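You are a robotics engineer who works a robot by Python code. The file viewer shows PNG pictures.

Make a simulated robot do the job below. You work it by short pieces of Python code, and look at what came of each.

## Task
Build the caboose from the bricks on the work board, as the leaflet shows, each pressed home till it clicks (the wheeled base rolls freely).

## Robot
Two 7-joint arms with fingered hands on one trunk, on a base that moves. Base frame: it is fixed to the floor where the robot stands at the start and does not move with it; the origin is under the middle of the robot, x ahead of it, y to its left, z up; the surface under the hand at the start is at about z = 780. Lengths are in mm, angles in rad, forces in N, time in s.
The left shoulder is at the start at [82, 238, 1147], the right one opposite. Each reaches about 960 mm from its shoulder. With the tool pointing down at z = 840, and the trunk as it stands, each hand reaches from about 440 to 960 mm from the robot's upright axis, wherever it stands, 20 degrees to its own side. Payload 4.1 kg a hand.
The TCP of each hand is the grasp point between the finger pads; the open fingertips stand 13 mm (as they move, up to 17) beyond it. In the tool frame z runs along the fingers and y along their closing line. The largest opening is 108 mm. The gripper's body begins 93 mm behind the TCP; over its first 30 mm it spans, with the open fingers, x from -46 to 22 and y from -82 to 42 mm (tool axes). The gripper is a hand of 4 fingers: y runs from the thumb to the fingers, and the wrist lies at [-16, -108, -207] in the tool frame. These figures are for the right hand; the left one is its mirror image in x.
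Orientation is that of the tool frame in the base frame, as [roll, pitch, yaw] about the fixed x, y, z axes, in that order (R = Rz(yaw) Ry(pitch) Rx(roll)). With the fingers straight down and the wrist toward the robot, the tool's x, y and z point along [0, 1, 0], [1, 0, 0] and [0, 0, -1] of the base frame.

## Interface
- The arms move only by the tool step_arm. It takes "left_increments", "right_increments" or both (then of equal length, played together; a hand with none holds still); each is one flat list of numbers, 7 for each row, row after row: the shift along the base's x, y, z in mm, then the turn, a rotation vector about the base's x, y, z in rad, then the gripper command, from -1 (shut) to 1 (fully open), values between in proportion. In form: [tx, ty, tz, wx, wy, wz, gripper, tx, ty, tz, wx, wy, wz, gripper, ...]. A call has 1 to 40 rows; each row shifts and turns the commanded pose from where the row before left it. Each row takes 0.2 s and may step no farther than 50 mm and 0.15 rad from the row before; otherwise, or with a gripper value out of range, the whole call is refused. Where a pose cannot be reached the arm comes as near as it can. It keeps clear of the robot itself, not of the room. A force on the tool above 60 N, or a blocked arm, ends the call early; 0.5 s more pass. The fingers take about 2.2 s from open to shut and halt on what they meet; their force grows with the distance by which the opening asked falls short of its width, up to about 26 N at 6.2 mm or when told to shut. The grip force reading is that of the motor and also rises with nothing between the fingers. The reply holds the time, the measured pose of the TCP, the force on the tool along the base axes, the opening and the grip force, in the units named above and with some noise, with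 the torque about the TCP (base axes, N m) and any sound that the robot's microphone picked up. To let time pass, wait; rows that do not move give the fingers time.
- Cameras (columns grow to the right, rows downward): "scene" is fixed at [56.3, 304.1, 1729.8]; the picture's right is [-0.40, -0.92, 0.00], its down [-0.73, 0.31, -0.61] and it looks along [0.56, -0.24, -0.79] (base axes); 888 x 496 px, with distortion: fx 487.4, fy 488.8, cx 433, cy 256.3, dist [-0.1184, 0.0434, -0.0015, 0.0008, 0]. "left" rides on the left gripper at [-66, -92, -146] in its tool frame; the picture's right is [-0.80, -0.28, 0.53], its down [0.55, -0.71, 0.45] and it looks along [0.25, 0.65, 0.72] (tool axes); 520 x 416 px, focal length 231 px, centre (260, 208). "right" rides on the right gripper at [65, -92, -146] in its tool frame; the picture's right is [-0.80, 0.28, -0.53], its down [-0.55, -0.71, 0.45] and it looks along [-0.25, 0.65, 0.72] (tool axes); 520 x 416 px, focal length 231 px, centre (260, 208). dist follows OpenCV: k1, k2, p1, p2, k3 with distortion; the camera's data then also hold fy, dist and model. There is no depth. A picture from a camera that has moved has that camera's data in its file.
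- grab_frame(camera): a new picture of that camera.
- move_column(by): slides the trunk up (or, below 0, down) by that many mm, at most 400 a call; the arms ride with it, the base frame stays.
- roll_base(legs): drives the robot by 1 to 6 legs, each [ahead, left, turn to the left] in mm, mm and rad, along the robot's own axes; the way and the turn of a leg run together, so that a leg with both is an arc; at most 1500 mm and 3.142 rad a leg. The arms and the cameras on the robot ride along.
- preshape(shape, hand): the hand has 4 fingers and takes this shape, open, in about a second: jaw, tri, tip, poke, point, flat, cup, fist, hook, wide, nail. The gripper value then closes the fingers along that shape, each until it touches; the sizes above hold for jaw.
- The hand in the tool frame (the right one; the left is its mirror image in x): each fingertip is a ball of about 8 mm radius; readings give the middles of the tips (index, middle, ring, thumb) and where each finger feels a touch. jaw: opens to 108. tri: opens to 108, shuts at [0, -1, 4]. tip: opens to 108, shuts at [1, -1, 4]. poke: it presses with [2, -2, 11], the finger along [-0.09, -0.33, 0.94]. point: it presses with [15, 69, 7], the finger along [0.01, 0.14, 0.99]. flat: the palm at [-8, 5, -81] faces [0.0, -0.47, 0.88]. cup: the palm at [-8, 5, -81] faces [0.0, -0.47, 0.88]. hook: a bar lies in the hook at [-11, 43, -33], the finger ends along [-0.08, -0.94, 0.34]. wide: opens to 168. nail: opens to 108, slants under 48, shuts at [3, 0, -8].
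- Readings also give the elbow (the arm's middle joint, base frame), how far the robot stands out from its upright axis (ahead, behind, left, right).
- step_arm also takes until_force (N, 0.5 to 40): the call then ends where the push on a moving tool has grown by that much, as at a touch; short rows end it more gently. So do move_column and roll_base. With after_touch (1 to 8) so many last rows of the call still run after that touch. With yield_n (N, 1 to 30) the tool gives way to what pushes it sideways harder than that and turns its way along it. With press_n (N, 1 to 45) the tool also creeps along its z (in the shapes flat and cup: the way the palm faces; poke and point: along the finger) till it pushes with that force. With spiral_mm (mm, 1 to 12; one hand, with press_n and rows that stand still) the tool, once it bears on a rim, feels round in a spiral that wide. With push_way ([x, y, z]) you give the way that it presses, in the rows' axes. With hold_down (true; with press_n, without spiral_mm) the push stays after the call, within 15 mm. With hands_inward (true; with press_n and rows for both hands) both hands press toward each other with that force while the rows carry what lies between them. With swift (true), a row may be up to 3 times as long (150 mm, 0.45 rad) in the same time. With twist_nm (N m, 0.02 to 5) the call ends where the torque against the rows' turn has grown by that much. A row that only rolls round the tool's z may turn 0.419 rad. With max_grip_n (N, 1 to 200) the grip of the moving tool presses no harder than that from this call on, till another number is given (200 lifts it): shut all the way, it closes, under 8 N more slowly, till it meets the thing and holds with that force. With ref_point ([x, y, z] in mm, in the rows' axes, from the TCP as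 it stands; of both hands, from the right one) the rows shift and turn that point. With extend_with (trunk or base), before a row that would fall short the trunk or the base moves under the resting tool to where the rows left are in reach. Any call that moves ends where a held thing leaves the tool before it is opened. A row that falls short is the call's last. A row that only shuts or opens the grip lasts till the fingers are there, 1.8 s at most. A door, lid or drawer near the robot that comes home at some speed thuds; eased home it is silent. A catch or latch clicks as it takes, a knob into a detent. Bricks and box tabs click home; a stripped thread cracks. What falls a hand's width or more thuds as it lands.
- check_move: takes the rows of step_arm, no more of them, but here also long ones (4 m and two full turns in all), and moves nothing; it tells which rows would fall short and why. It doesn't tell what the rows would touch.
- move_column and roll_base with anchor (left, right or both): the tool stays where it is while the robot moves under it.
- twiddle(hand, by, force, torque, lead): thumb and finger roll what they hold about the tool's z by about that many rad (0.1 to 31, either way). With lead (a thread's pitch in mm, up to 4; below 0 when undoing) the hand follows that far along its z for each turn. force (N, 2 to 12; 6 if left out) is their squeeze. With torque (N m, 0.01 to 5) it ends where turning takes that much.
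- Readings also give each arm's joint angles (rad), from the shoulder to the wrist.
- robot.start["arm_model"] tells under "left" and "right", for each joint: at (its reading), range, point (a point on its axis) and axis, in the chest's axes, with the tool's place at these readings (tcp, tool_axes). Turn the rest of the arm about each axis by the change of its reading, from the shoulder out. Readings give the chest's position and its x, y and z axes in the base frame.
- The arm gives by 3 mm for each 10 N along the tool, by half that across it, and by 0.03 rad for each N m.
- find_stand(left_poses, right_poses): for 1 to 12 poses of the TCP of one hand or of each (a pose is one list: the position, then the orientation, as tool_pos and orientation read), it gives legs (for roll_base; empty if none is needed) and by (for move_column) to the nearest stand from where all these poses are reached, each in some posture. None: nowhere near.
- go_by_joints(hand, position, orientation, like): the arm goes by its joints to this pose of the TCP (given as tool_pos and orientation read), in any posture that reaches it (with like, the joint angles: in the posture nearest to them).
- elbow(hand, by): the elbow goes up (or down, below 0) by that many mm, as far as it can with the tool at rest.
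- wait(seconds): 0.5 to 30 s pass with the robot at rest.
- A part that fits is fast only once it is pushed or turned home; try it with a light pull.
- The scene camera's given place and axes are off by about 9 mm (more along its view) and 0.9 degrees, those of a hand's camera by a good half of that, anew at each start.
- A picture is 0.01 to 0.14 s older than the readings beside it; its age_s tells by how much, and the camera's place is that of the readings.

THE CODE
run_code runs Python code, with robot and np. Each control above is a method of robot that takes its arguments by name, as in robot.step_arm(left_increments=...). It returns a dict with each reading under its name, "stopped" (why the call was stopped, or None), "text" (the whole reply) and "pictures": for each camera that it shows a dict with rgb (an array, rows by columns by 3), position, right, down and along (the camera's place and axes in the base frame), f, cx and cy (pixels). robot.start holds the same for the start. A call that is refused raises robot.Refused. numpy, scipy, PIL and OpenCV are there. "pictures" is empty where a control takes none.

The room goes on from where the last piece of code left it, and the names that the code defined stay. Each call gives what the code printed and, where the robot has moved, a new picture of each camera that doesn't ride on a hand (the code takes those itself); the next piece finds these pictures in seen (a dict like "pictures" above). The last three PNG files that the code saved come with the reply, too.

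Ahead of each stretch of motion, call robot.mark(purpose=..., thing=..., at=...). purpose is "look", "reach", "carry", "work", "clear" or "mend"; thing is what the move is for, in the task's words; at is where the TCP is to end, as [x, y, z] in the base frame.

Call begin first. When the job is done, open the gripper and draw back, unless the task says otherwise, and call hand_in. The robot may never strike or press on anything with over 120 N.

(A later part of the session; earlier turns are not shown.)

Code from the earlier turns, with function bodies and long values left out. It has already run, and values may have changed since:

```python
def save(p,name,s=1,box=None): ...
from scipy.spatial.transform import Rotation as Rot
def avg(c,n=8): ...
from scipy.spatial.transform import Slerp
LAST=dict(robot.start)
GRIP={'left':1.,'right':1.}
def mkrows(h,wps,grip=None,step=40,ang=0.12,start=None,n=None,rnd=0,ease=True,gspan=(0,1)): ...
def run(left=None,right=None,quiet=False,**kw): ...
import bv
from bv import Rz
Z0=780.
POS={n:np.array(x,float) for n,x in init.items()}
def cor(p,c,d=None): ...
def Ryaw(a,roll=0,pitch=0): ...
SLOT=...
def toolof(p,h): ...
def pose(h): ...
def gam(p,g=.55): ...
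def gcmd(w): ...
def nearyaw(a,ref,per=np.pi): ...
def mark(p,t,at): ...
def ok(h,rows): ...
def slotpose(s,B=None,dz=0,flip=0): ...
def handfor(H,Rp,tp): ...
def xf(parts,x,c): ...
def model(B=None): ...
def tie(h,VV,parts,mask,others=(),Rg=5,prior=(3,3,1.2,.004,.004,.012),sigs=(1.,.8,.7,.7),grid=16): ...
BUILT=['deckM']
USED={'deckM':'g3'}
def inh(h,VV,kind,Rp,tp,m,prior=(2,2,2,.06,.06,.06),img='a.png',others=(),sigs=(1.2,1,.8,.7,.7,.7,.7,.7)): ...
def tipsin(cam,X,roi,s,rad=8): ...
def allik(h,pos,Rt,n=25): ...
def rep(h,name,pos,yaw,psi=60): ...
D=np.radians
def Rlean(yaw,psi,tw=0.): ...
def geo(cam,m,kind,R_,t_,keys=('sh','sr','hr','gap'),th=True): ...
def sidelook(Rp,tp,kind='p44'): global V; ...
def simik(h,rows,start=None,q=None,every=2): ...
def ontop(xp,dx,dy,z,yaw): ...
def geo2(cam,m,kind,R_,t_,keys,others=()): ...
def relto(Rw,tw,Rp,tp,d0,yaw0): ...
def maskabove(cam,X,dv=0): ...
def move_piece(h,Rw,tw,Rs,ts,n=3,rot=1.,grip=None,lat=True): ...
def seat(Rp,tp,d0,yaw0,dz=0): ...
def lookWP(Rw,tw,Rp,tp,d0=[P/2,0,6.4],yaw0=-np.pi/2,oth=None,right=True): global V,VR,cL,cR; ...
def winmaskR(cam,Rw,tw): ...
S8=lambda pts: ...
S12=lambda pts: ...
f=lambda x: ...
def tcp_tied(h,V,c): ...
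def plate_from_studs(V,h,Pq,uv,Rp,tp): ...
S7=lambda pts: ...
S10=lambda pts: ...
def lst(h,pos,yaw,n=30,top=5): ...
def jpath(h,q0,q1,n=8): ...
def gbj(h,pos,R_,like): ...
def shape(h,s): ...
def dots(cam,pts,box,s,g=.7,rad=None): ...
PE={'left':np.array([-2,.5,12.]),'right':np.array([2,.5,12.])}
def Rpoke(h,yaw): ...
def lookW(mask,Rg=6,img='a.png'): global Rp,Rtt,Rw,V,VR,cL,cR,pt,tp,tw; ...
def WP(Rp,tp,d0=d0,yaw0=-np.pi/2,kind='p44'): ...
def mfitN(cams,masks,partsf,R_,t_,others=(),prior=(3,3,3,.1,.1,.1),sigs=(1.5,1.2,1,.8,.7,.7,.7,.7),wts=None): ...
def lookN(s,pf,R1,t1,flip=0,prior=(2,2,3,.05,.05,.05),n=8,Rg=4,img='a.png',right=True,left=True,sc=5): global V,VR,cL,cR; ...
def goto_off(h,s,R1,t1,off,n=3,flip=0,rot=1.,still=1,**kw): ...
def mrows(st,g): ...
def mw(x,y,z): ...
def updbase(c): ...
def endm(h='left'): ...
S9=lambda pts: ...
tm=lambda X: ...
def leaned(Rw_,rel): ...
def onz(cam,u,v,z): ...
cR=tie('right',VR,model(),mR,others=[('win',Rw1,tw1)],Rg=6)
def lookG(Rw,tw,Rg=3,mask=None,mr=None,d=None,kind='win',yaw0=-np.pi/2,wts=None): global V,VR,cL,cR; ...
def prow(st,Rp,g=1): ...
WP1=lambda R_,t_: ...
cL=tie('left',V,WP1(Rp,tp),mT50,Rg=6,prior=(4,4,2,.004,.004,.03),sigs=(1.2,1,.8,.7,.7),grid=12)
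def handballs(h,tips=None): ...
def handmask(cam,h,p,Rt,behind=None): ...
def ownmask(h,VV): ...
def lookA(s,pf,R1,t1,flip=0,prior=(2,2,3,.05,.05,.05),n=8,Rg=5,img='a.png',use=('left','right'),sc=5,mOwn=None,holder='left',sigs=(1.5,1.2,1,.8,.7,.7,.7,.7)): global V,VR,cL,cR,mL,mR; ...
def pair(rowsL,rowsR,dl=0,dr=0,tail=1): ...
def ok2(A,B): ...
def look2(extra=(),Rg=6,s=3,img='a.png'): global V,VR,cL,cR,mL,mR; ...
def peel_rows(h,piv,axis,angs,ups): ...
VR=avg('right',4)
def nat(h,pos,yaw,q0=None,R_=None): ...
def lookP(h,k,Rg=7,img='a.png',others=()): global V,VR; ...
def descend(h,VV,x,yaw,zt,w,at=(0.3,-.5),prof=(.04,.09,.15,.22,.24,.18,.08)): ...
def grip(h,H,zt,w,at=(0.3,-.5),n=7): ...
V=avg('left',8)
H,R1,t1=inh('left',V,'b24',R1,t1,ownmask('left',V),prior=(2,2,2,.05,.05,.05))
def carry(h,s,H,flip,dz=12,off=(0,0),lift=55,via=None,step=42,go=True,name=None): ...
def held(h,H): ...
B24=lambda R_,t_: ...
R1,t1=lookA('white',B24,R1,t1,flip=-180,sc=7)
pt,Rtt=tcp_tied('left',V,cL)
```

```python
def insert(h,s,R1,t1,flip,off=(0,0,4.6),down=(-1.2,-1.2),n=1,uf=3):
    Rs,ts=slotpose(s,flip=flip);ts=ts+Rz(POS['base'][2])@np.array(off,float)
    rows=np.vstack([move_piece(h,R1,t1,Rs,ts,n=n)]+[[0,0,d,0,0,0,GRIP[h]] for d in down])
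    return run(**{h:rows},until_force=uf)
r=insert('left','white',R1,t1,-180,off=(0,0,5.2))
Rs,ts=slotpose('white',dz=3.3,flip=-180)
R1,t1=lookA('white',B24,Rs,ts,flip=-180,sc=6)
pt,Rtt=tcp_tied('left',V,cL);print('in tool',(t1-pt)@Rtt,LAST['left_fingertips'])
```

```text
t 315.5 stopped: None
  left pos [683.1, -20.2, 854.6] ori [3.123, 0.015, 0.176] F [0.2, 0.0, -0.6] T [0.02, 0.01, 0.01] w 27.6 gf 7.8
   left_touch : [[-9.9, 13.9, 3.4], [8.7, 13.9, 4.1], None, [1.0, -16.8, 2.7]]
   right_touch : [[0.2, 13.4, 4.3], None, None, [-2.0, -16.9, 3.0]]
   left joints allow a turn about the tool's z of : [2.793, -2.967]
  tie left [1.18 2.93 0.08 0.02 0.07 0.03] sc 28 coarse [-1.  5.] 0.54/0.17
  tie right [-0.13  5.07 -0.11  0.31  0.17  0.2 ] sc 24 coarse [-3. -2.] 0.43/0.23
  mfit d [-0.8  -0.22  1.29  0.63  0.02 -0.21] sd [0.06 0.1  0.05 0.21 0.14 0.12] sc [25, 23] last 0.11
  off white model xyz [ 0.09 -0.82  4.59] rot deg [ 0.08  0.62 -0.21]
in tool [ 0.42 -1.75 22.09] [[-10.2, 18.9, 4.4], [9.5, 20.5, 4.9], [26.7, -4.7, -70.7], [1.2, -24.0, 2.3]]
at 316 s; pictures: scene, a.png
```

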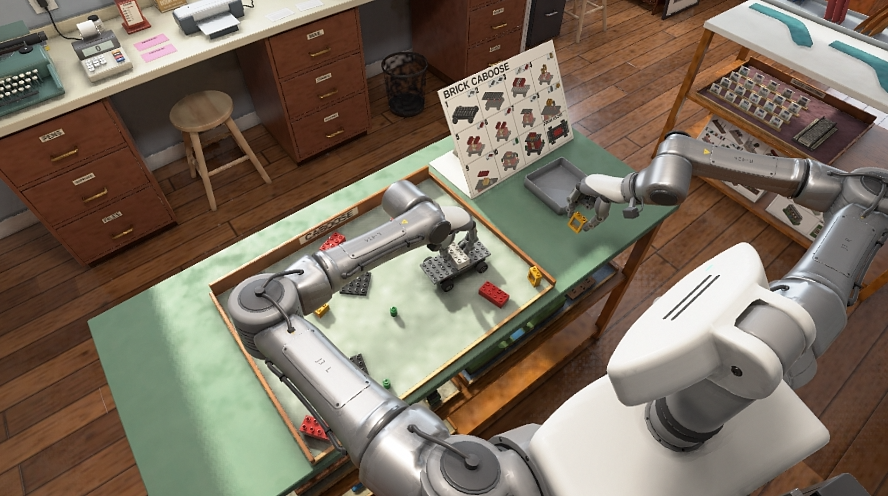

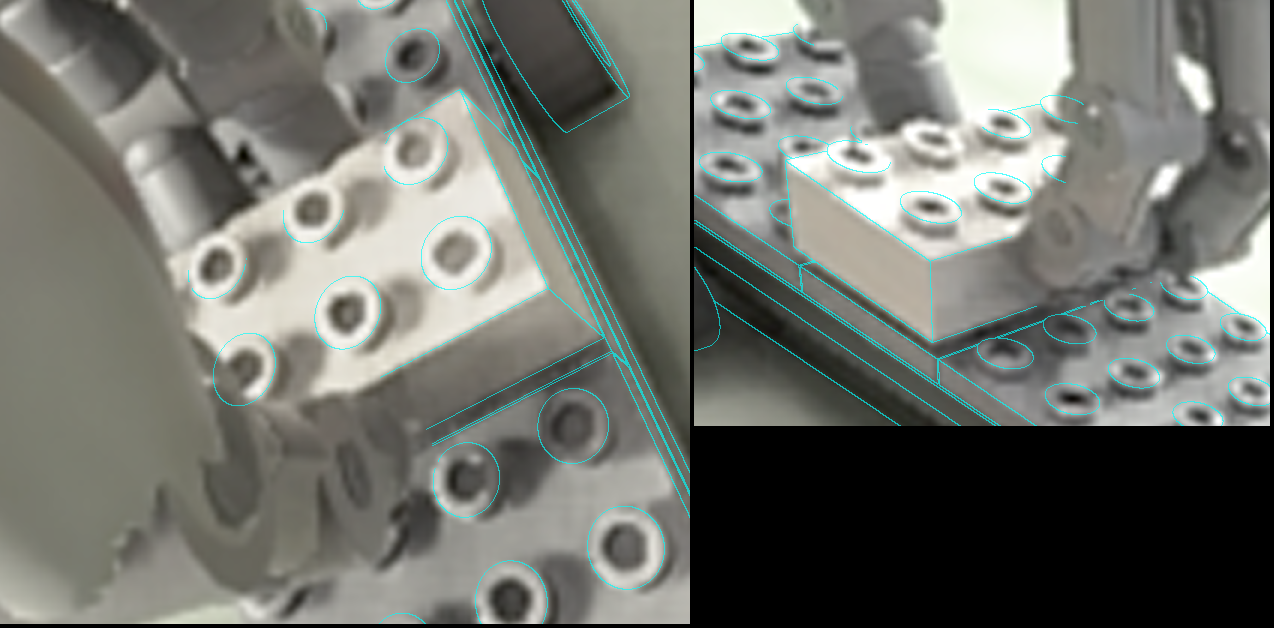

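```python
r=insert('left','white',R1,t1,-180,off=(0,0.1,4.3),down=(-1.2,-1.2))
Rs,ts=slotpose('white',dz=3.1,flip=-180)
R1,t1=lookA('white',B24,Rs,ts,flip=-180,img=None)
pt,Rtt=tcp_tied('left',V,cL);print('in tool',(t1-pt)@Rtt,LAST['left_fingertips'])
```

```text
t 317.0 stopped: stopped in row 3 (left hand): the force on the tool changed by as much as was asked; the commanded pose now lies on the row's line, as far along as the tool got
  left pos [685.0, -19.6, 853.3] ori [3.109, 0.02, 0.179] F [-0.6, 0.2, 0.1] T [-0.01, 0.02, -0.05] w 28.2 gf 7.1
   left_touch : [[-8.7, 14.3, 3.7], [10.4, 13.9, 3.6], None, [0.2, -16.9, 2.8]]
   right_touch : [[-0.2, 14.6, 3.8], None, None, [-0.8, -17.0, 3.4]]
   left joints allow a turn about the tool's z of : [2.793, -2.967]
   stopped in row 3 (left hand) : the force on the tool changed by as much as was asked; the commanded pose now lies on the row's line, as far along as the tool got
  tie left [0.97 3.08 0.2  0.04 0.36 0.45] sc 26 coarse [0. 5.] 0.54/0.24
  tie right [ 0.82  5.63 -0.3   0.36  0.2   0.87] sc 25 coarse [-3. -3.] 0.45/0.21
  mfit d [-0.13  0.08  0.47 -0.1  -0.14 -0.2 ] sd [0.06 0.1  0.05 0.22 0.14 0.11] sc [25, 23] last 0.03
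  off white model xyz [-0.1  -0.12  3.57] rot deg [ 0.12 -0.12 -0.2 ]
in tool [ 0.38 -1.87 21.66] [[-9.6, 19.7, 4.5], [10.0, 19.9, 4.0], [26.7, -4.1, -70.7], [1.2, -24.0, 2.3]]
at 317 s; pictures: scene
```

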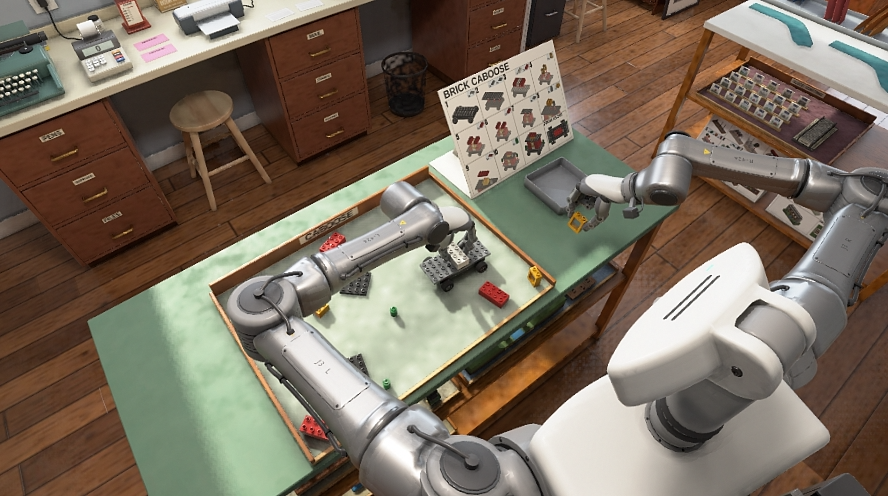

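```python
def topoke(h,xm,ym,ztop,yaw,wopen,up,clear=12,name='',n=5):
    p,Rt=pose(h);Rn=Rpoke(h,yaw);a=mw(xm,ym,ztop+clear)-Rn@PE[h];g=gcmd(wopen)
    mark('clear',name,a)
    rows=mkrows(h,[(p+[0,0,up],Rt),(a,Rn)],n=n);rows[:,6]=g;rows=np.vstack([np.r_[np.zeros(6),g],rows])
    r=run(**{h:rows},quiet=True);print('  q',LAST[h+'_joint angles'],r['stopped']);shape(h,'poke')
def press(h,e,xm,ym,ztop,F,name='',shift=(0,0),n=7):
    d=np.array([xm,ym,ztop+1.3])-e;p,_=pose(h);mark('work',name,p+Rz(POS['base'][2])@d+[0,0,-4])
    run(**{h:mrows([(d[0],d[1],d[2]*.55),(0,0,d[2]*.45)],1)},quiet=True)
    st=np.zeros((n,3));st[1:4,:2]=np.array(shift)/3
    r=run(**{h:mrows(st,1)},press_n=F,push_way=[0,0,-1]);return r
updbase(cL);yb=POS['base'][2]
topoke('left',-1,0,6.4+3.4+23.4,yb,42,14,name='white 2x4 brick on the deck')
R1,t1=lookA('white',B24,*slotpose('white',dz=3.4,flip=-180),flip=-180,sc=4);e=endm()
```

```text
base [685.08 -18.53] -80.7
  q [1.126, 0.81, -1.117, 1.791, 1.784, -0.663, -0.426] None
  shape poke [[-1.9, 4.4, 5.2], [10.3, -4.3, -45.1], [26.6, -6.8, -56.1], [-6.5, -1.0, -41.9]] [686.8, -11.9, 876.2]
  tie left [-0.37 -1.05 -0.88 -0.07  0.1   0.29] sc 28 coarse [ 1. -1.] 0.65/0.28
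  tie right [-0.31  2.33  0.05  0.29  0.19  0.47] sc 27 coarse [-1. -1.] 0.54/0.23
  mfit d [-0.26 -0.03  0.1  -0.3  -0.07 -0.21] sd [0.05 0.08 0.04 0.16 0.11 0.11] sc [17, 21] last 0.04
  off white model xyz [-0.01 -0.26  3.5 ] rot deg [ 0.02 -0.3  -0.21]
  finger end in model [-1.41 -0.2  43.52]
at 321 s; pictures: scene, a.png
```

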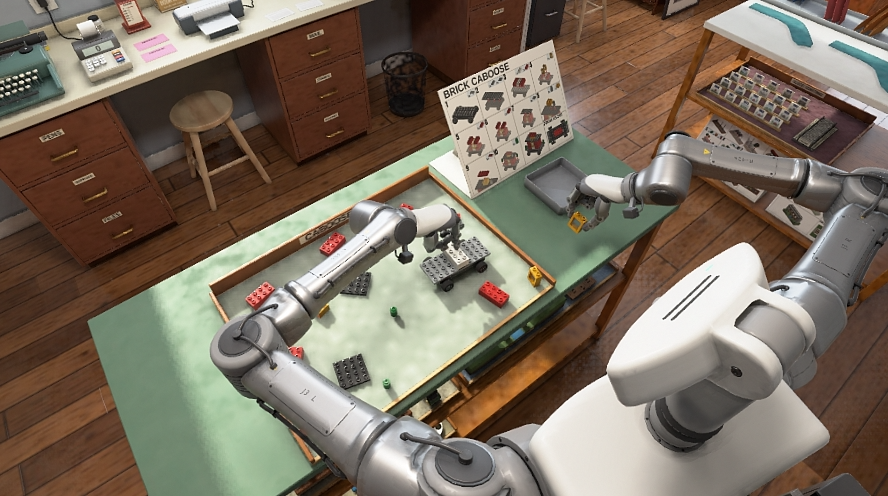

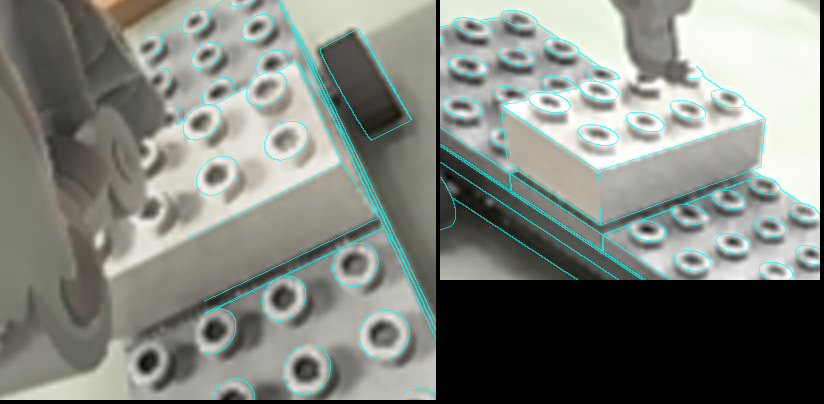

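```python
r=press('left',e,-1,0,32,42,'white 2x4 brick onto the deck',shift=(0,1.5))
R1,t1=lookA('white',B24,*slotpose('white',dz=.5,flip=-180),flip=-180,sc=4,Rg=8);e=endm()
```

```text
t 324.2 stopped: None
  left pos [687.5, -16.3, 856.9] ori [2.773, 0.083, 0.144] F [-7.7, -2.2, 40.2] T [-0.35, 0.07, 0.04] w 0.2 gf 0.1
   left_mean force : [-7.58, -1.28, 37.26]
   left_touch : [[-1.0, 3.9, 7.7], None, None, None]
   right_mean force : [-0.19, 0.27, -0.37]
   right_touch : [[-0.2, 14.4, 3.3], None, None, [-1.0, -17.2, 3.1]]
   left joints allow a turn about the tool's z of : [2.793, -0.175]
   heard : click
  tie left [ 2.92 -9.69 -1.88  0.39  0.36  0.37] sc 35 coarse [-2. -7.] 0.27/0.22
  tie right [-0.08  2.32  0.3   0.4   0.23  0.55] sc 25 coarse [-1. -1.] 0.54/0.25
  mfit d [-0.58 -0.11 -0.06  0.48  0.37  0.2 ] sd [0.1  0.14 0.1  0.23 0.17 0.18] sc [27, 17] last 0.04
  off white model xyz [ 0.02 -0.59  0.44] rot deg [-0.29  0.54  0.2 ]
  finger end in model [-7.01 -0.77 26.82]
at 325 s; pictures: scene, a.png
```

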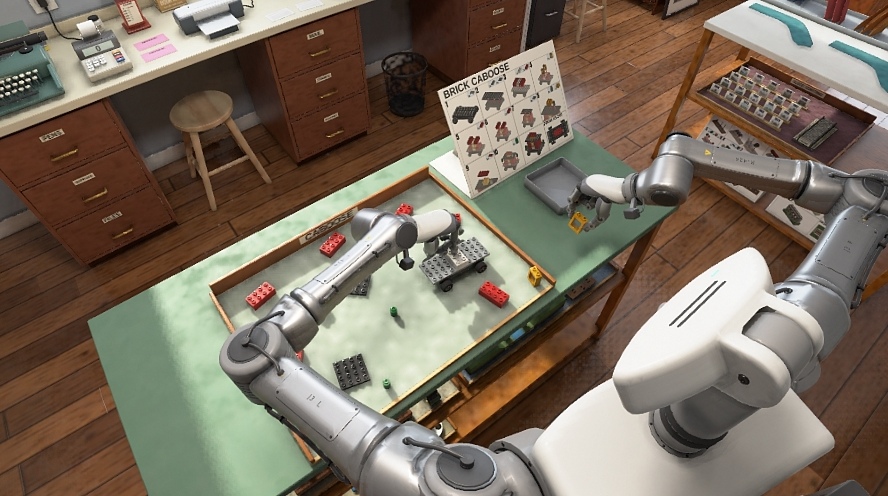

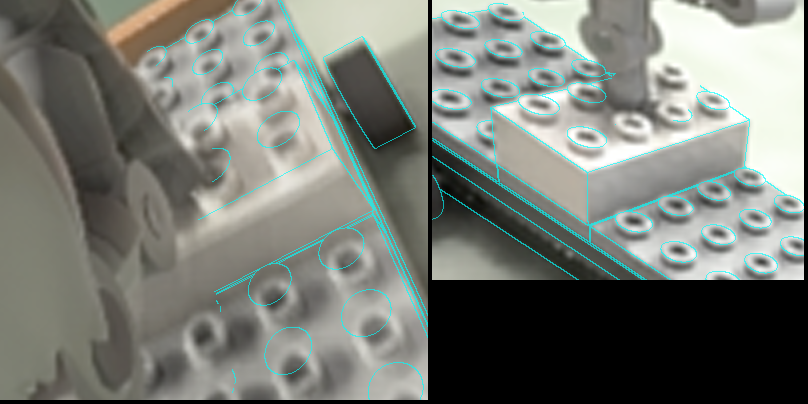

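```python
BUILT.append('white');USED['white']='w'
print([k for k in robot.grab_frame(camera='left')])
_avg0=avg
def avg(c,n=8):
    t0=None
    for i in range(25):
        t=robot.grab_frame(camera=c).get('time')
        if t is None or t==t0: 
            if i>3: break
        t0=t
    return _avg0(c,n)
def leave(h,k,yaw,F,shp,z=858,up=22,name='',via=None,step=45,xy=None):
    """from a press to the hover over piece k"""
    p,Rt=pose(h);p0=p+[0,0,-.55*F];Rn=Ryaw(yaw);a=np.r_[POS[k][:2] if xy is None else xy,z]
    mid=Rot.from_matrix([Rt,Rn]).mean().as_matrix();d=(a-p)*[1,1,0];L=np.linalg.norm(d);d/=L
    wps=[(p+[0,0,up]+d*3,Rt),(np.r_[(p+d*L*.4)[:2],max(p[2]+up+6,z+20)] if via is None else np.array(via,float),mid),(a,Rn)]
    rows=mkrows(h,wps,start=(p0,Rt),step=step,ang=.14,rnd=0)
    first=np.array([[0,0,.55*F*.7,0,0,0,GRIP[h]],[0,0,.55*F*.3+up*.6,0,0,0,GRIP[h]]])
    rows=np.vstack([first,mkrows(h,wps,start=(p+[0,0,up*.6],Rt),step=step,ang=.14,rnd=1)])
    o=ok(h,rows);print('rows',len(rows),'ok',o);simik(h,rows,every=0,start=(p0,Rt))
    if not o: return rows
    mark('reach',name,np.r_[a[:2],806]);r=run(**{h:rows});print('  q',LAST[h+'_joint angles'])
    if shp and LAST[h+'_shape']!=shp: shape(h,shp)
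leave('left','r1',D(-55),40,'tri',name='red 2x4 brick')
x,VV=lookP('left','r1');save(gam(V,.7),'b.png',1.5)
```

```text
['stopped', 'text', 'taken', 'pictures']
rows 10 ok True
  end q [ 1.25  0.81 -1.15  1.12  1.78 -0.94 -0.54] margin 1.06 max step 0.12
t 328.1 stopped: None
  left pos [865.3, 236.0, 859.5] ori [-3.122, 0.006, 0.61] F [0.4, 0.0, -0.4] T [-0.01, 0.01, 0.01] w 0.2 gf 0.1
   right_touch : [[0.0, 13.8, 4.1], None, None, [-1.1, -17.2, 3.0]]
   left joints allow a turn about the tool's z of : [0.349, -2.618]
  q [1.248, 0.826, -1.147, 1.14, 1.765, -0.958, -0.517]
  shape tri [[-8.2, 57.5, 5.2], [9.4, 55.8, 5.0], [27.3, -8.6, -60.1], [6.1, -57.3, 2.9]] [865.2, 235.9, 859.4]
   r1 [866.97 231.98] -54.8 coarse [-1. -1.] 0.61/0.21 sc 20 in tool [-1.27  5.43 68.75]
at 329 s; pictures: scene, a.png, b.png
```

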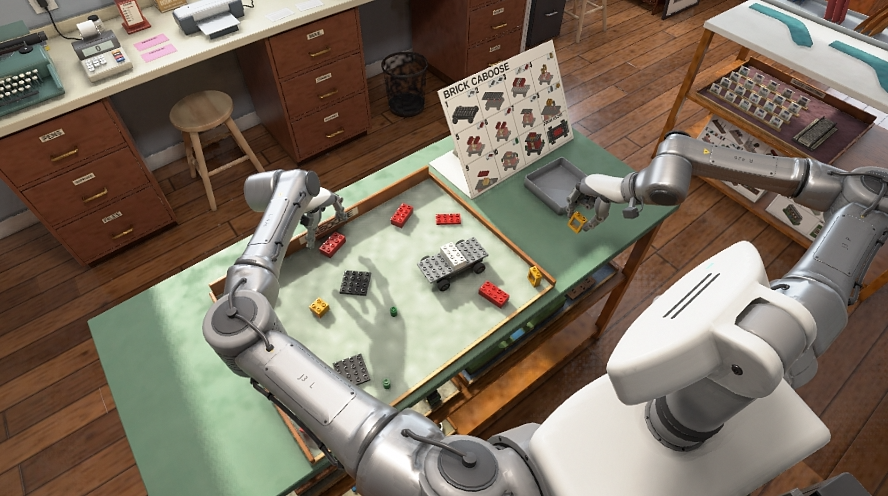

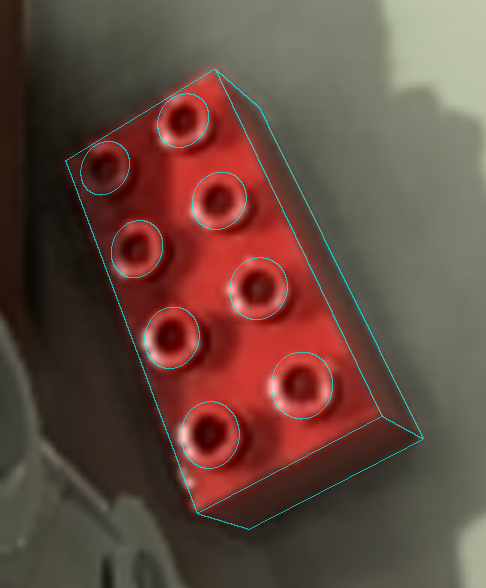

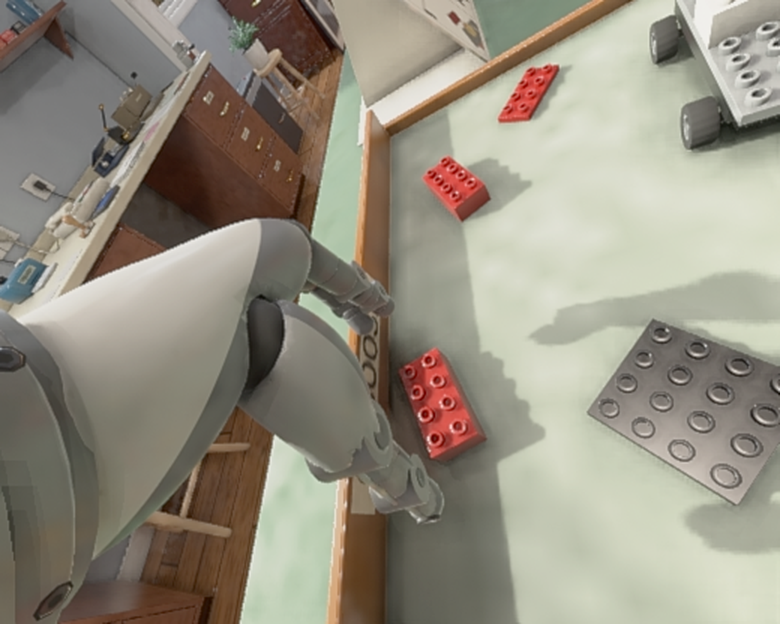

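```python
yw=nearyaw(x[2],D(-55),np.pi);print(np.degrees(yw))
r=run(left=descend('left',VV,x,yw,19,77,prof=(.08,.2,.26,.24,.15,.07)),max_grip_n=12);print(LAST['left_fingertips'])
x,VV=lookP('left','r1',img=None)
H,R1,t1=inh('left',VV,'b24',Rz(x[2]),np.r_[x[:2],Z0],ownmask('left',VV),prior=(2,2,2,.005,.005,.03),img=None)
print(robot.grab_frame(camera='left')['taken'])
```

```text
-54.80591463431548
t 330.7 stopped: None
  left pos [866.4, 229.9, 811.6] ori [-3.136, 0.001, 0.611] F [0.5, -0.3, 0.6] T [-0.01, 0.03, -0.03] w 80.8 gf 0.1
   right_touch : [[0.9, 14.7, 3.9], None, None, [-1.2, -17.0, 3.6]]
   left joints allow a turn about the tool's z of : [0.349, -2.618]
[[-9.4, 45.8, 4.2], [9.7, 46.4, 3.9], [27.0, -6.7, -60.0], [5.0, -45.8, 2.3]]
   r1 [869.49 231.47] -54.9 coarse [-3. -1.] 0.52/0.16 sc 20 in tool [ 1.49 -0.4  22.52]
  mfit d [-1.12  0.35  1.77 -0.02  0.02  0.09] sd [0.15 0.1  0.17 0.18 0.2  0.12] sc [19] last 0.02
  world [868.37 231.82 790.74] [ -0.03   0.   -54.85] in tool [ 0.77 -1.34 20.75] tilt about tool x,y [-0.29 -0.07]
at 331 s; pictures: scene
```

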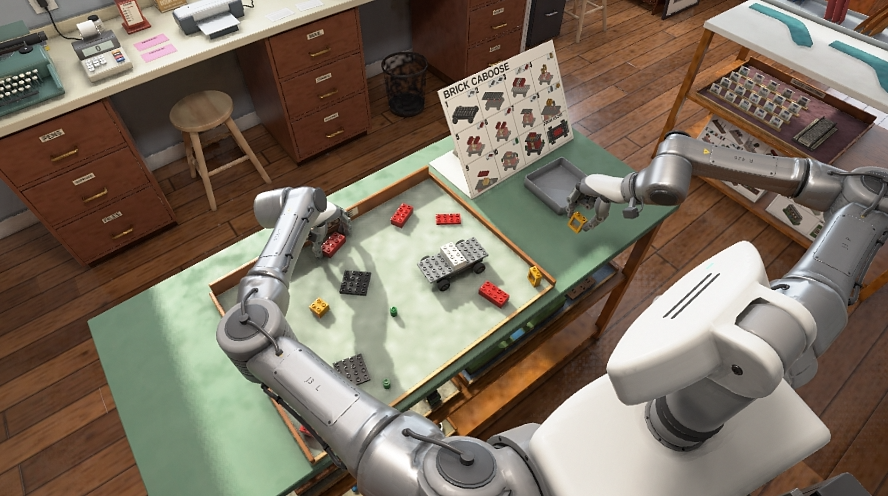

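```python
r=grip('left',H,17,73,at=(1.3,-.5),n=8)
V=avg('left',8);H,R1,t1=inh('left',V,'b24',R1,t1,ownmask('left',V),prior=(2,2,2,.05,.05,.05),img=None)
def flipfor(h,s,H,yawh):
    best=None
    for f in (0,180,-180,90,-90):
        if abs(f)==90 and SLOT[s][0] not in('b22','p44','rnd'): continue
        Rs,_=slotpose(s,flip=f);Rh=Rs@H[0].T;d=abs((np.arctan2(Rh[1,1],Rh[0,1])-yawh+np.pi)%(2*np.pi)-np.pi)
        if best is None or d<best[0]-1e-6: best=(d,f)
    return best[1]
fl=flipfor('left','L1',H,D(9));print(fl)
rows=carry('left','L1',H,fl,dz=16,off=(-4,0),go=False);print(rows[:,:3].round().tolist())
```

```text
t 332.4 stopped: None
  left pos [864.5, 231.7, 807.5] ori [-3.136, 0.001, 0.611] F [-0.3, 1.0, -0.1] T [0.01, 0.03, 0.01] w 63.1 gf 4.2
   left_mean force : [0.1, -0.23, -0.01]
   left_touch : [[-9.5, 30.5, 4.9], None, None, [3.4, -34.1, 3.4]]
   right_mean force : [-0.19, 0.22, 0.09]
   right_touch : [[-0.9, 13.8, 3.6], None, None, [-0.6, -16.2, 2.4]]
   left joints allow a turn about the tool's z of : [0.349, -2.618]
[[-9.3, 36.4, 5.3], [9.9, 37.5, 3.8], [26.2, -8.2, -59.9], [3.5, -42.2, 2.8]]
  mfit d [-0.72 -1.6   0.79 -2.24  3.62 -0.63] sd [0.58 0.37 0.56 0.89 0.97 0.44] sc [34] last 0.98
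  world [867.65 230.23 791.54] [ -4.28   0.22 -55.49] in tool [ 2.51  0.59 14.71] tilt about tool x,y [-0.13 -4.24]
0
yaw -55.0 -> 10.0 rows 13 ok True
  end q [ 1.2   0.55 -1.31  1.98  0.66 -1.76  1.73] margin 0.25 max step 0.34
[[-3.0, -4.0, 22.0], [-9.0, -11.0, 19.0], [-15.0, -18.0, 11.0], [-17.0, -20.0, 7.0], [-17.0, -20.0, 7.0], [-18.0, -21.0, 6.0], [-19.0, -22.0, 2.0], [-20.0, -23.0, -1.0], [-20.0, -24.0, -1.0], [-20.0, -23.0, -2.0], [-16.0, -19.0, -6.0], [-9.0, -11.0, -12.0], [0.0, 0.0, 0.0]]
at 332 s; pictures: scene
```

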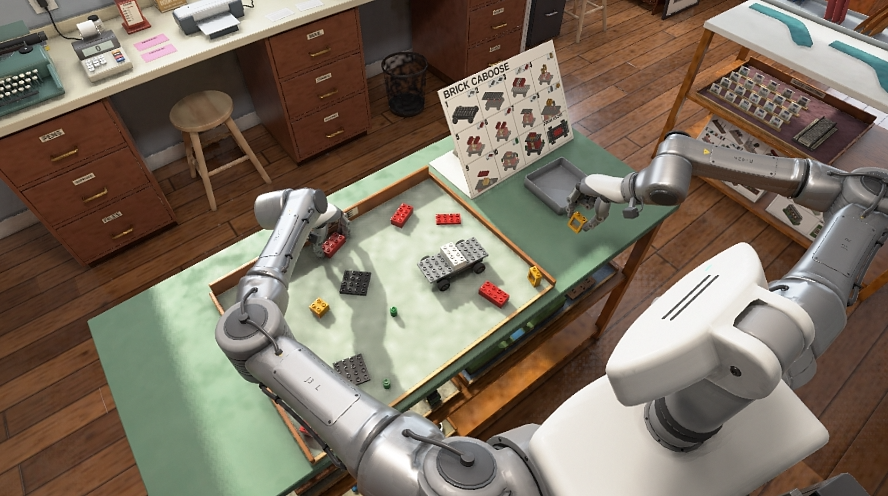

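```python
def inhand(h,k,kind,img='a.png'):
    x,VV=lookP(h,k,img=None)
    return inh(h,VV,kind,Rz(x[2]),np.r_[x[:2],Z0],ownmask(h,VV),prior=(2,2,2,.02,.02,.04),img=img)
H,R1,t1=inhand('left','r1','b24')
```

```text
r1 [865.5  231.55] -55.1 coarse [4. 1.] 0.41/0.20 sc 19 in tool [ 1.5  -1.71 17.28]
  mfit d [ 0.38  0.1  -0.61  0.49 -0.01  0.12] sd [0.22 0.14 0.21 0.29 0.34 0.18] sc [19] last 0.05
  world [865.88 231.65 788.36] [  0.29   0.39 -54.95] in tool [ 1.87 -1.57 17.89] tilt about tool x,y [0.01 0.32]
at 332 s; pictures: a.png
```

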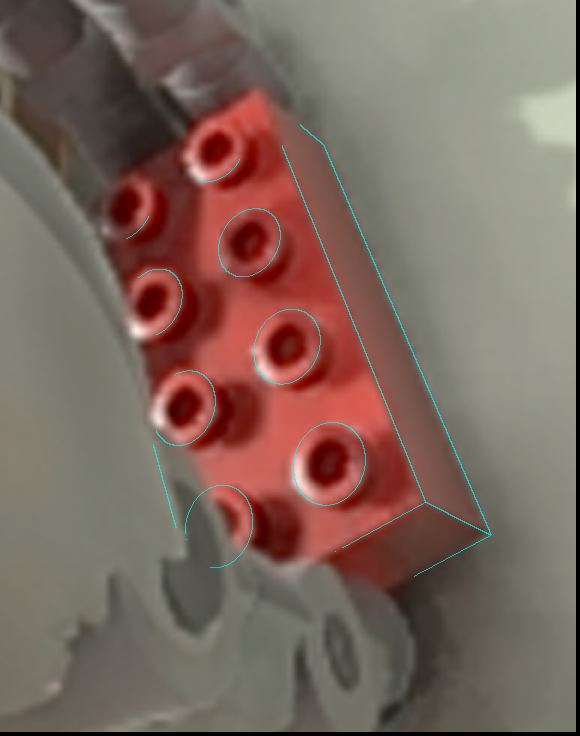

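```python
def carry(h,s,H,flip,dz=12,off=(0,0),lift=50,via=None,step=42,go=True,name=None,high=18):
    Rs,ts=slotpose(s,dz=dz,flip=flip);ts=ts+Rz(POS['base'][2])@[off[0],off[1],0];a,Ra=handfor(H,Rs,ts);p,Rt=pose(h);p=p+[0,0,7]
    zt=max(a[2]+high,p[2]+lift);dirn=(a-p)*[1,1,0];L=np.linalg.norm(dirn);dirn/=L
    sl=Slerp([0,1],Rot.from_matrix([Rt,Ra]))
    wps=[(p+[0,0,lift*.75]+dirn*4,Rt)]+([(np.array(via,float),sl(.5).as_matrix())] if via is not None else [(np.r_[(p+dirn*L*.45)[:2],zt+6],sl(.5).as_matrix())])+[(np.r_[(a-dirn*10)[:2],a[2]+high],Ra),(a,Ra)]
    rows=mkrows(h,wps,step=step,ang=.13,rnd=1,start=(p,Rt));l=rows[-1].copy();l[:6]*=.3;rows[-1,:6]*=.7
    rows=np.vstack([np.r_[0,0,7,0,0,0,GRIP[h]],rows,l,np.r_[np.zeros(6),GRIP[h]]]);o=ok(h,rows)
    print('yaw',np.degrees(np.arctan2(Rt[1,1],Rt[0,1])).round(),'->',np.degrees(np.arctan2(Ra[1,1],Ra[0,1])).round(),'rows',len(rows),'ok',o);simik(h,rows,every=0)
    if go and o:
        mark('carry',name or s,a);r=run(**{h:rows});print('  q',LAST[h+'_joint angles'])
    return rows
def lookH(h,s,pf,H,flip,img='a.png',sc=5,Rg=6,use=('left','right')):
    """held piece against the car; start from its pose in the hand"""
    lookA(s,None,None,None,img=None,Rg=Rg,use=use) if False else None
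    R1,t1=held(h,H);VV=avg(h,4);m=ownmask(h,VV);c=cor(VV,h);p,Rt=toolof(VV,h);R1,t1=Rt@H[0],p+Rt@H[1]
    d,s1,s2=bv.coarse(c,pf(R1,t1),[],m,5)
    if np.abs(d).max()>1:
        u0=bv.proj(c,t1)[0];J=np.array([bv.proj(c,t1+Rt[:,i])[0]-u0 for i in (0,2)]).T;k=np.linalg.lstsq(np.vstack([J,np.diag([.6,.25])]),np.r_[d,0,0],rcond=None)[0];t1=t1+Rt[:,0]*k[0]+Rt[:,2]*k[1];print('  slipped?',d,k)
    ct=tie(h,VV,model(),m,others=pf(R1,t1),Rg=Rg);x,cc=ct['tie'];Q=Rot.from_rotvec(x[3:6]).as_matrix();R1,t1=Q.T@R1,cc+Q.T@(t1-cc-x[:3])
    R1,t1=lookA(s,pf,R1,t1,flip=flip,img=img,sc=sc,Rg=Rg,use=use,holder=h)
    pt,Rtt=tcp_tied(h,V if h=='left' else VR,cL if h=='left' else cR);Hn=(Rtt.T@R1,(t1-pt)@Rtt);print('  in tool',Hn[1],'was',H[1]);return R1,t1,Hn
carry('left','L1',H,fl,dz=18,off=(-6,0),name='red 2x4 brick to the left of the white one')
R1,t1,H=lookH('left','L1',B24,H,fl)
```

```text
yaw -55.0 -> 9.0 rows 15 ok True
  end q [ 1.18  0.6  -1.29  2.02  0.64 -1.7   1.75] margin 0.31 max step 0.33
t 336.7 stopped: None
  left pos [680.5, 18.7, 863.6] ori [3.138, 0.0, 1.736] F [0.3, -0.2, -0.3] T [0.02, -0.01, 0.01] w 58.8 gf 7.9
   left_touch : [[-9.5, 30.1, 3.3], [9.0, 30.3, 4.0], None, [3.9, -33.7, 2.5]]
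   right_touch : [[0.1, 13.8, 4.7], None, None, [-1.4, -17.2, 3.0]]
   left joints allow a turn about the tool's z of : [4.538, -1.222]
  q [1.218, 0.611, -1.361, 2.021, 0.646, -1.656, 1.806]
  tie left [-0.92  5.74 -0.42  0.11  0.12 -0.99] sc 29 coarse [-6.  5.] 0.15/0.14
  tie left [ 0.06  5.49 -0.8   0.04 -0.09 -1.72] sc 27 coarse [-5.  4.] 0.15/0.11
  tie right [ 2.    6.27  0.05  0.22  0.26 -1.98] sc 23 coarse [-3. -3.] 0.30/0.19
  mfit d [-1.39 -0.64  0.71 -0.81 -0.95  0.41] sd [0.11 0.11 0.09 0.2  0.21 0.16] sc [15, 15] last 0.04
  off L1 model xyz [-0.44 -3.59 17.36] rot deg [ 1.2  -0.79  1.77]
  in tool [ 1.15 -1.77 17.63] was [ 1.87 -1.57 17.89]
at 337 s; pictures: scene, a.png
```

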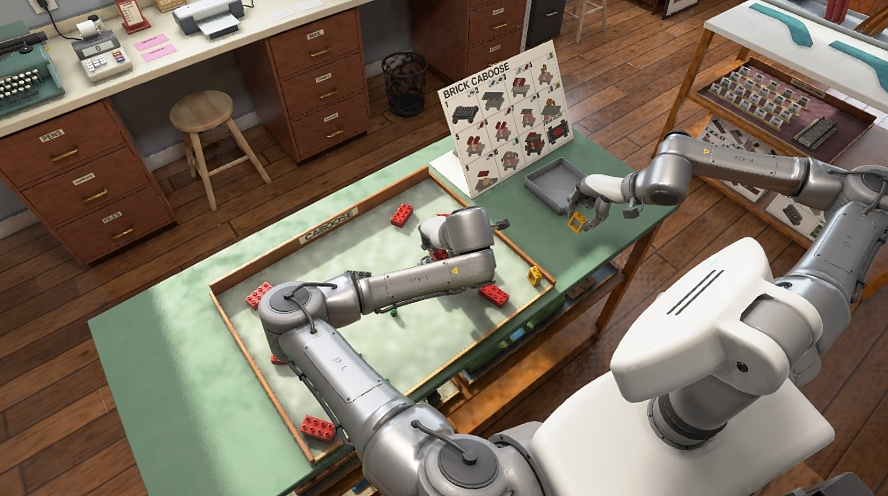

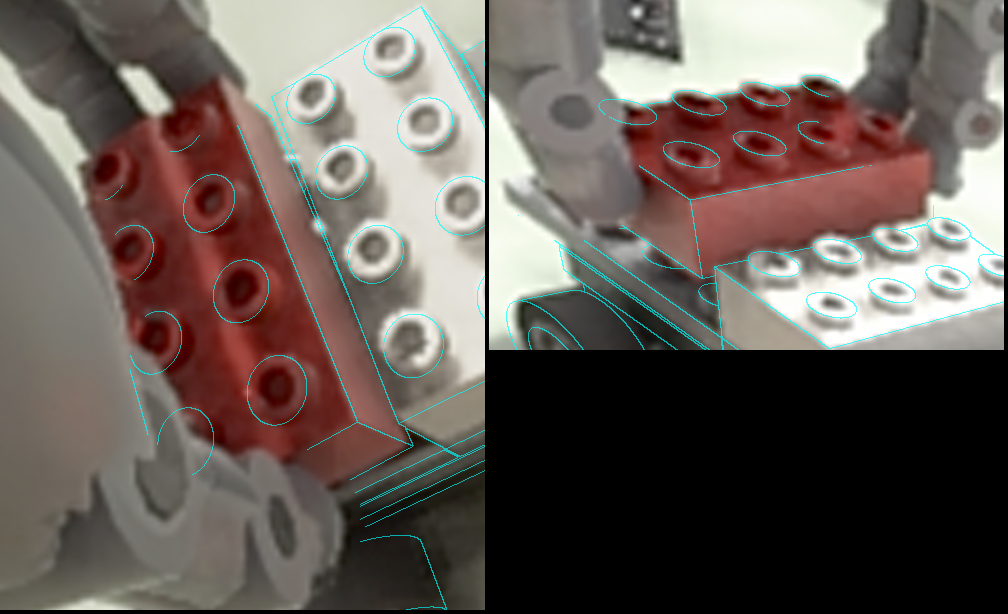

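```python
updbase(cL)
R1,t1,H=lookH('left','L1',B24,H,fl)
```

```text
base [685.14 -13.04] -82.5
  tie left [ 0.83  0.09 -1.02  0.14  0.22 -0.57] sc 25 coarse [0. 0.] 0.56/0.21
  tie left [ 0.84  0.09 -1.05  0.12  0.21 -0.57] sc 25 coarse [0. 0.] 0.56/0.21
  tie right [ 2.67  1.25 -0.29  0.34  0.05 -0.65] sc 22 coarse [ 1. -1.] 0.46/0.24
  mfit d [ 0.21  0.06 -0.14  0.01  0.39 -0.07] sd [0.09 0.11 0.09 0.19 0.18 0.14] sc [14, 14] last 0.01
  off L1 model xyz [-0.48 -4.6  17.34] rot deg [ 1.11 -0.86  2.27]
  in tool [ 1.17 -1.54 17.82] was [ 1.15 -1.77 17.63]
at 337 s; pictures: a.png
```

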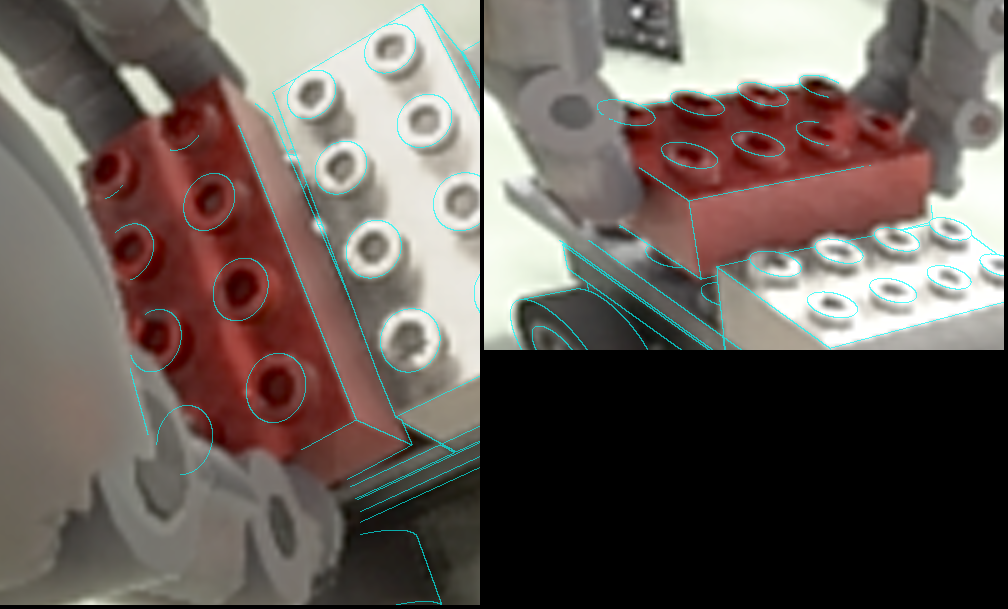

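```python
updbase(cL)
R1,t1,H=lookH('left','L1',B24,H,fl,img=None)
Rs,ts=goto_off('left','L1',R1,t1,[-1.1,0,6.3],n=4,flip=fl)
R1,t1,H=lookH('left','L1',B24,H,fl,sc=4)
```

```text
base [685.97 -12.95] -83.0
  tie left [-0.02 -0.   -1.04  0.1   0.24  0.  ] sc 25 coarse [0. 1.] 0.54/0.28
  tie left [-0.01 -0.   -1.06  0.09  0.24 -0.  ] sc 25 coarse [0. 1.] 0.54/0.28
  tie right [ 2.14  1.41 -0.45  0.46 -0.02 -0.16] sc 22 coarse [ 1. -1.] 0.43/0.24
  mfit d [-0.12 -0.04 -0.01 -0.12  0.14  0.07] sd [0.1  0.11 0.09 0.2  0.18 0.14] sc [14, 14] last 0.02
  off L1 model xyz [-0.45 -4.72 17.32] rot deg [ 0.99 -0.95  2.34]
  in tool [ 1.15 -1.66 17.85] was [ 1.17 -1.54 17.82]
t 338.2 stopped: None
  left pos [687.4, 18.5, 853.1] ori [-3.129, -0.015, 1.698] F [0.0, -0.3, -0.5] T [0.03, -0.04, -0.01] w 58.8 gf 7.9
   left_touch : [[-8.9, 30.4, 4.2], [8.9, 30.0, 3.4], None, [3.7, -34.4, 2.6]]
   right_touch : [[0.0, 13.5, 4.5], None, None, [-1.2, -17.3, 3.5]]
   left joints allow a turn about the tool's z of : [4.363, -1.396]
  tie left [ 0.68 -1.29 -1.38 -0.05  0.11 -0.03] sc 23 coarse [ 2. -1.] 0.62/0.23
  tie left [ 0.69 -1.29 -1.39 -0.05  0.11 -0.03] sc 23 coarse [ 2. -1.] 0.62/0.23
  tie right [ 2.17  1.34 -0.4   0.33 -0.06 -0.22] sc 21 coarse [ 1. -1.] 0.45/0.24
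  mfit d [ 0.73  0.43 -0.65  0.72 -0.58 -0.19] sd [0.11 0.16 0.12 0.25 0.21 0.16] sc [10, 16] last 0.04
  off L1 model xyz [-1.64  2.22  5.77] rot deg [0.46 0.62 0.02]
  in tool [ 1.47 -0.86 18.51] was [ 1.15 -1.66 17.85]
at 338 s; pictures: scene, a.png
```

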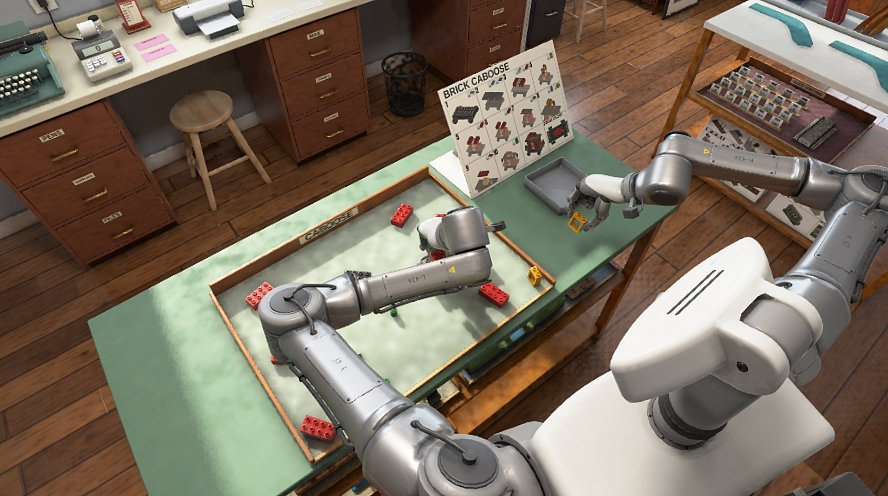

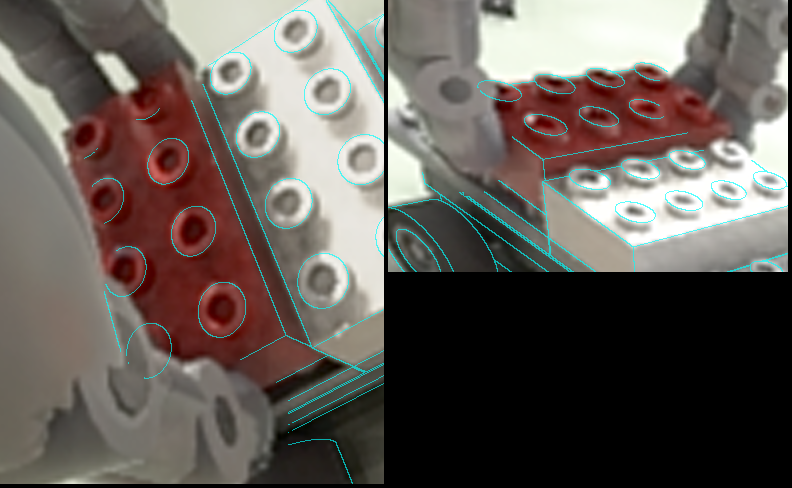

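```python
r=insert('left','L1',R1,t1,fl,off=(-.15,.3,4.9),n=2,down=(0,))
R1,t1,H=lookH('left','L1',B24,H,fl,img=None)
```

```text
t 339.3 stopped: None
  left pos [687.1, 18.4, 851.9] ori [-3.123, -0.007, 1.697] F [0.1, 0.1, -1.1] T [0.02, -0.01, 0.01] w 58.8 gf 7.6
   left_touch : [[-9.2, 30.3, 3.2], [9.0, 29.9, 3.5], None, [4.0, -34.3, 3.0]]
   right_touch : [[0.0, 14.9, 3.5], None, None, [-0.7, -16.7, 3.2]]
   left joints allow a turn about the tool's z of : [4.363, -1.396]
  tie left [ 0.33 -0.09 -1.06  0.02  0.2   0.02] sc 23 coarse [0. 0.] 0.63/0.25
  tie left [ 0.34 -0.09 -1.07  0.01  0.19  0.01] sc 23 coarse [0. 0.] 0.63/0.25
  tie right [ 2.18  1.27 -0.41  0.26 -0.06 -0.28] sc 21 coarse [ 1. -1.] 0.45/0.24
  mfit d [-0.32 -0.18  0.3  -0.1   0.31  0.18] sd [0.11 0.14 0.12 0.24 0.22 0.16] sc [11, 16] last 0.07
  off L1 model xyz [-0.63  1.19  5.02] rot deg [-0.07  0.12  0.13]
  in tool [ 1.34 -1.2  18.23] was [ 1.47 -0.86 18.51]
at 339 s; pictures: scene
```

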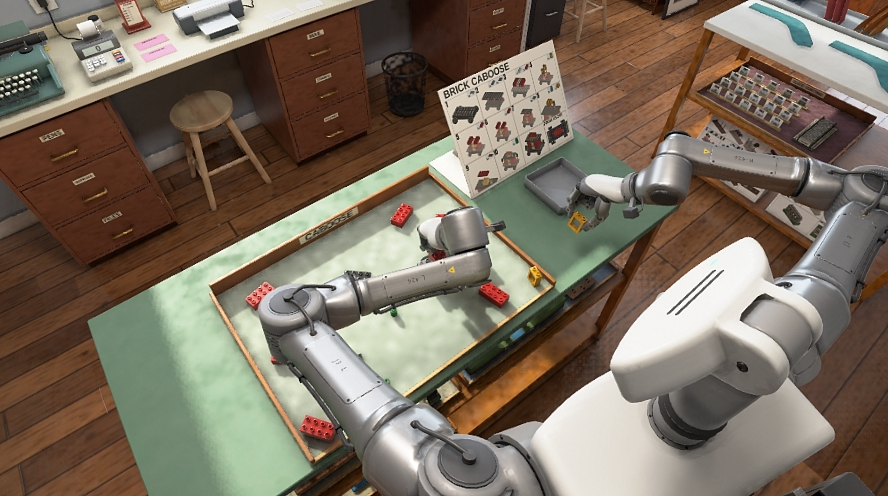

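```python
r=insert('left','L1',R1,t1,fl,off=(0,0,4.5),down=(-1.3,-1.3))
R1,t1,H=lookH('left','L1',B24,H,fl,img=None)
```

```text
t 340.4 stopped: None
  left pos [686.1, 17.4, 849.1] ori [-3.124, 0.0, 1.693] F [0.6, -0.3, 1.3] T [-0.01, 0.02, 0.04] w 58.8 gf 8.3
   left_touch : [[-8.2, 30.0, 4.6], [9.3, 29.7, 3.6], None, [2.9, -34.4, 2.9]]
   right_touch : [[-0.4, 13.3, 4.3], None, None, [-1.1, -16.9, 3.1]]
   left joints allow a turn about the tool's z of : [4.363, -1.396]
  tie left [ 1.51 -1.39 -0.74 -0.    0.09 -0.43] sc 24 coarse [ 1. -2.] 0.58/0.22
  tie left [ 1.5  -1.39 -0.73  0.    0.09 -0.43] sc 25 coarse [ 1. -2.] 0.59/0.22
  tie right [ 1.6  -0.59 -0.01  0.25  0.07 -0.35] sc 21 coarse [1. 0.] 0.52/0.23
  mfit d [ 0.58  0.19 -0.5  -0.37 -0.13 -0.02] sd [0.11 0.16 0.11 0.27 0.22 0.16] sc [12, 14] last 0.04
  off L1 model xyz [-0.01  0.41  3.  ] rot deg [-0.02 -0.5   0.16]
  in tool [ 1.45 -0.6  18.71] was [ 1.34 -1.2  18.23]
at 340 s; pictures: scene
```

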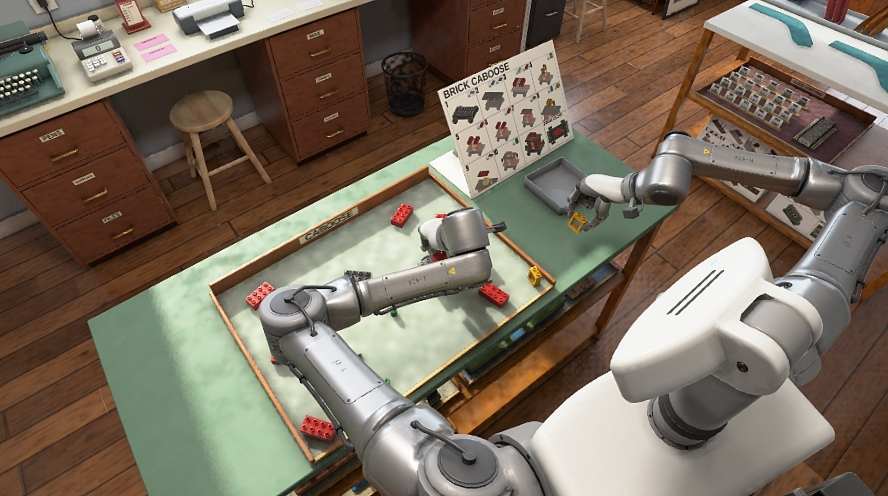

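```python
def totop(h,H,w=22,up=27,name=''):
    p,Rt=pose(h);s=1 if h=='left' else -1;dv=Rt@[H[1][0]-s*.5,H[1][1]+.5,0];g=gcmd(73)
    up=23.4+4+15.5-H[1][2];mark('work',name,p+dv+[0,0,up-7])
    rows=[[0,0,0,0,0,0,g],[0,0,up*.55,0,0,0,g],np.r_[dv+[0,0,up*.45],0,0,0,g],[0,0,0,0,0,0,gcmd(w)]]
    r=run(**{h:rows},max_grip_n=12);print(LAST[h+'_fingertips'])
updbase(cL)
totop('left',H,name='red 2x4 brick onto the deck')
R1,t1=lookA('L1',B24,*slotpose('L1',dz=3.2,flip=fl),flip=fl,img=None)
pt,Rtt=tcp_tied('left',V,cL);tips=np.array(LAST['left_fingertips'])@Rtt.T+pt;print(tm(tips))
save(bv.tile([dots(cL,[],(235,205,345,315),5),dots(cR,[],(20,40,140,140),7)]),'a.png')
```

```text
base [687.47 -14.34] -83.5
t 344.1 stopped: None
  left pos [683.6, 15.9, 871.3] ori [-3.124, 0.0, 1.691] F [-0.5, 0.3, 0.2] T [0.02, 0.02, 0.01] w 21.8 gf 0.0
   right_touch : [[0.2, 13.3, 4.3], None, None, [-1.9, -17.0, 3.8]]
   left joints allow a turn about the tool's z of : [4.363, -1.396]
[[-8.8, 18.2, 3.8], [8.3, 17.9, 4.1], [27.3, -6.2, -59.0], [0.9, -19.0, 3.1]]
  tie left [-2.07 -0.43 -0.61  0.04  0.12  0.07] sc 23 coarse [2. 2.] 0.57/0.21
  tie right [ 0.19  0.68  0.05  0.16  0.02 -0.04] sc 23 coarse [0. 0.] 0.49/0.23
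  mfit d [ 0.23  0.51 -0.51  0.32  0.75  0.16] sd [0.14 0.2  0.14 0.43 0.27 0.23] sc [11, 16] last 0.06
  off L1 model xyz [-0.48  0.28  2.69] rot deg [-0.71  0.41  0.16]
[[-21.15  18.87  45.83]
 [-38.25  18.48  45.53]
 [-57.15  -4.68 109.01]
 [-30.69 -18.36  47.13]]
at 344 s; pictures: scene, a.png
```

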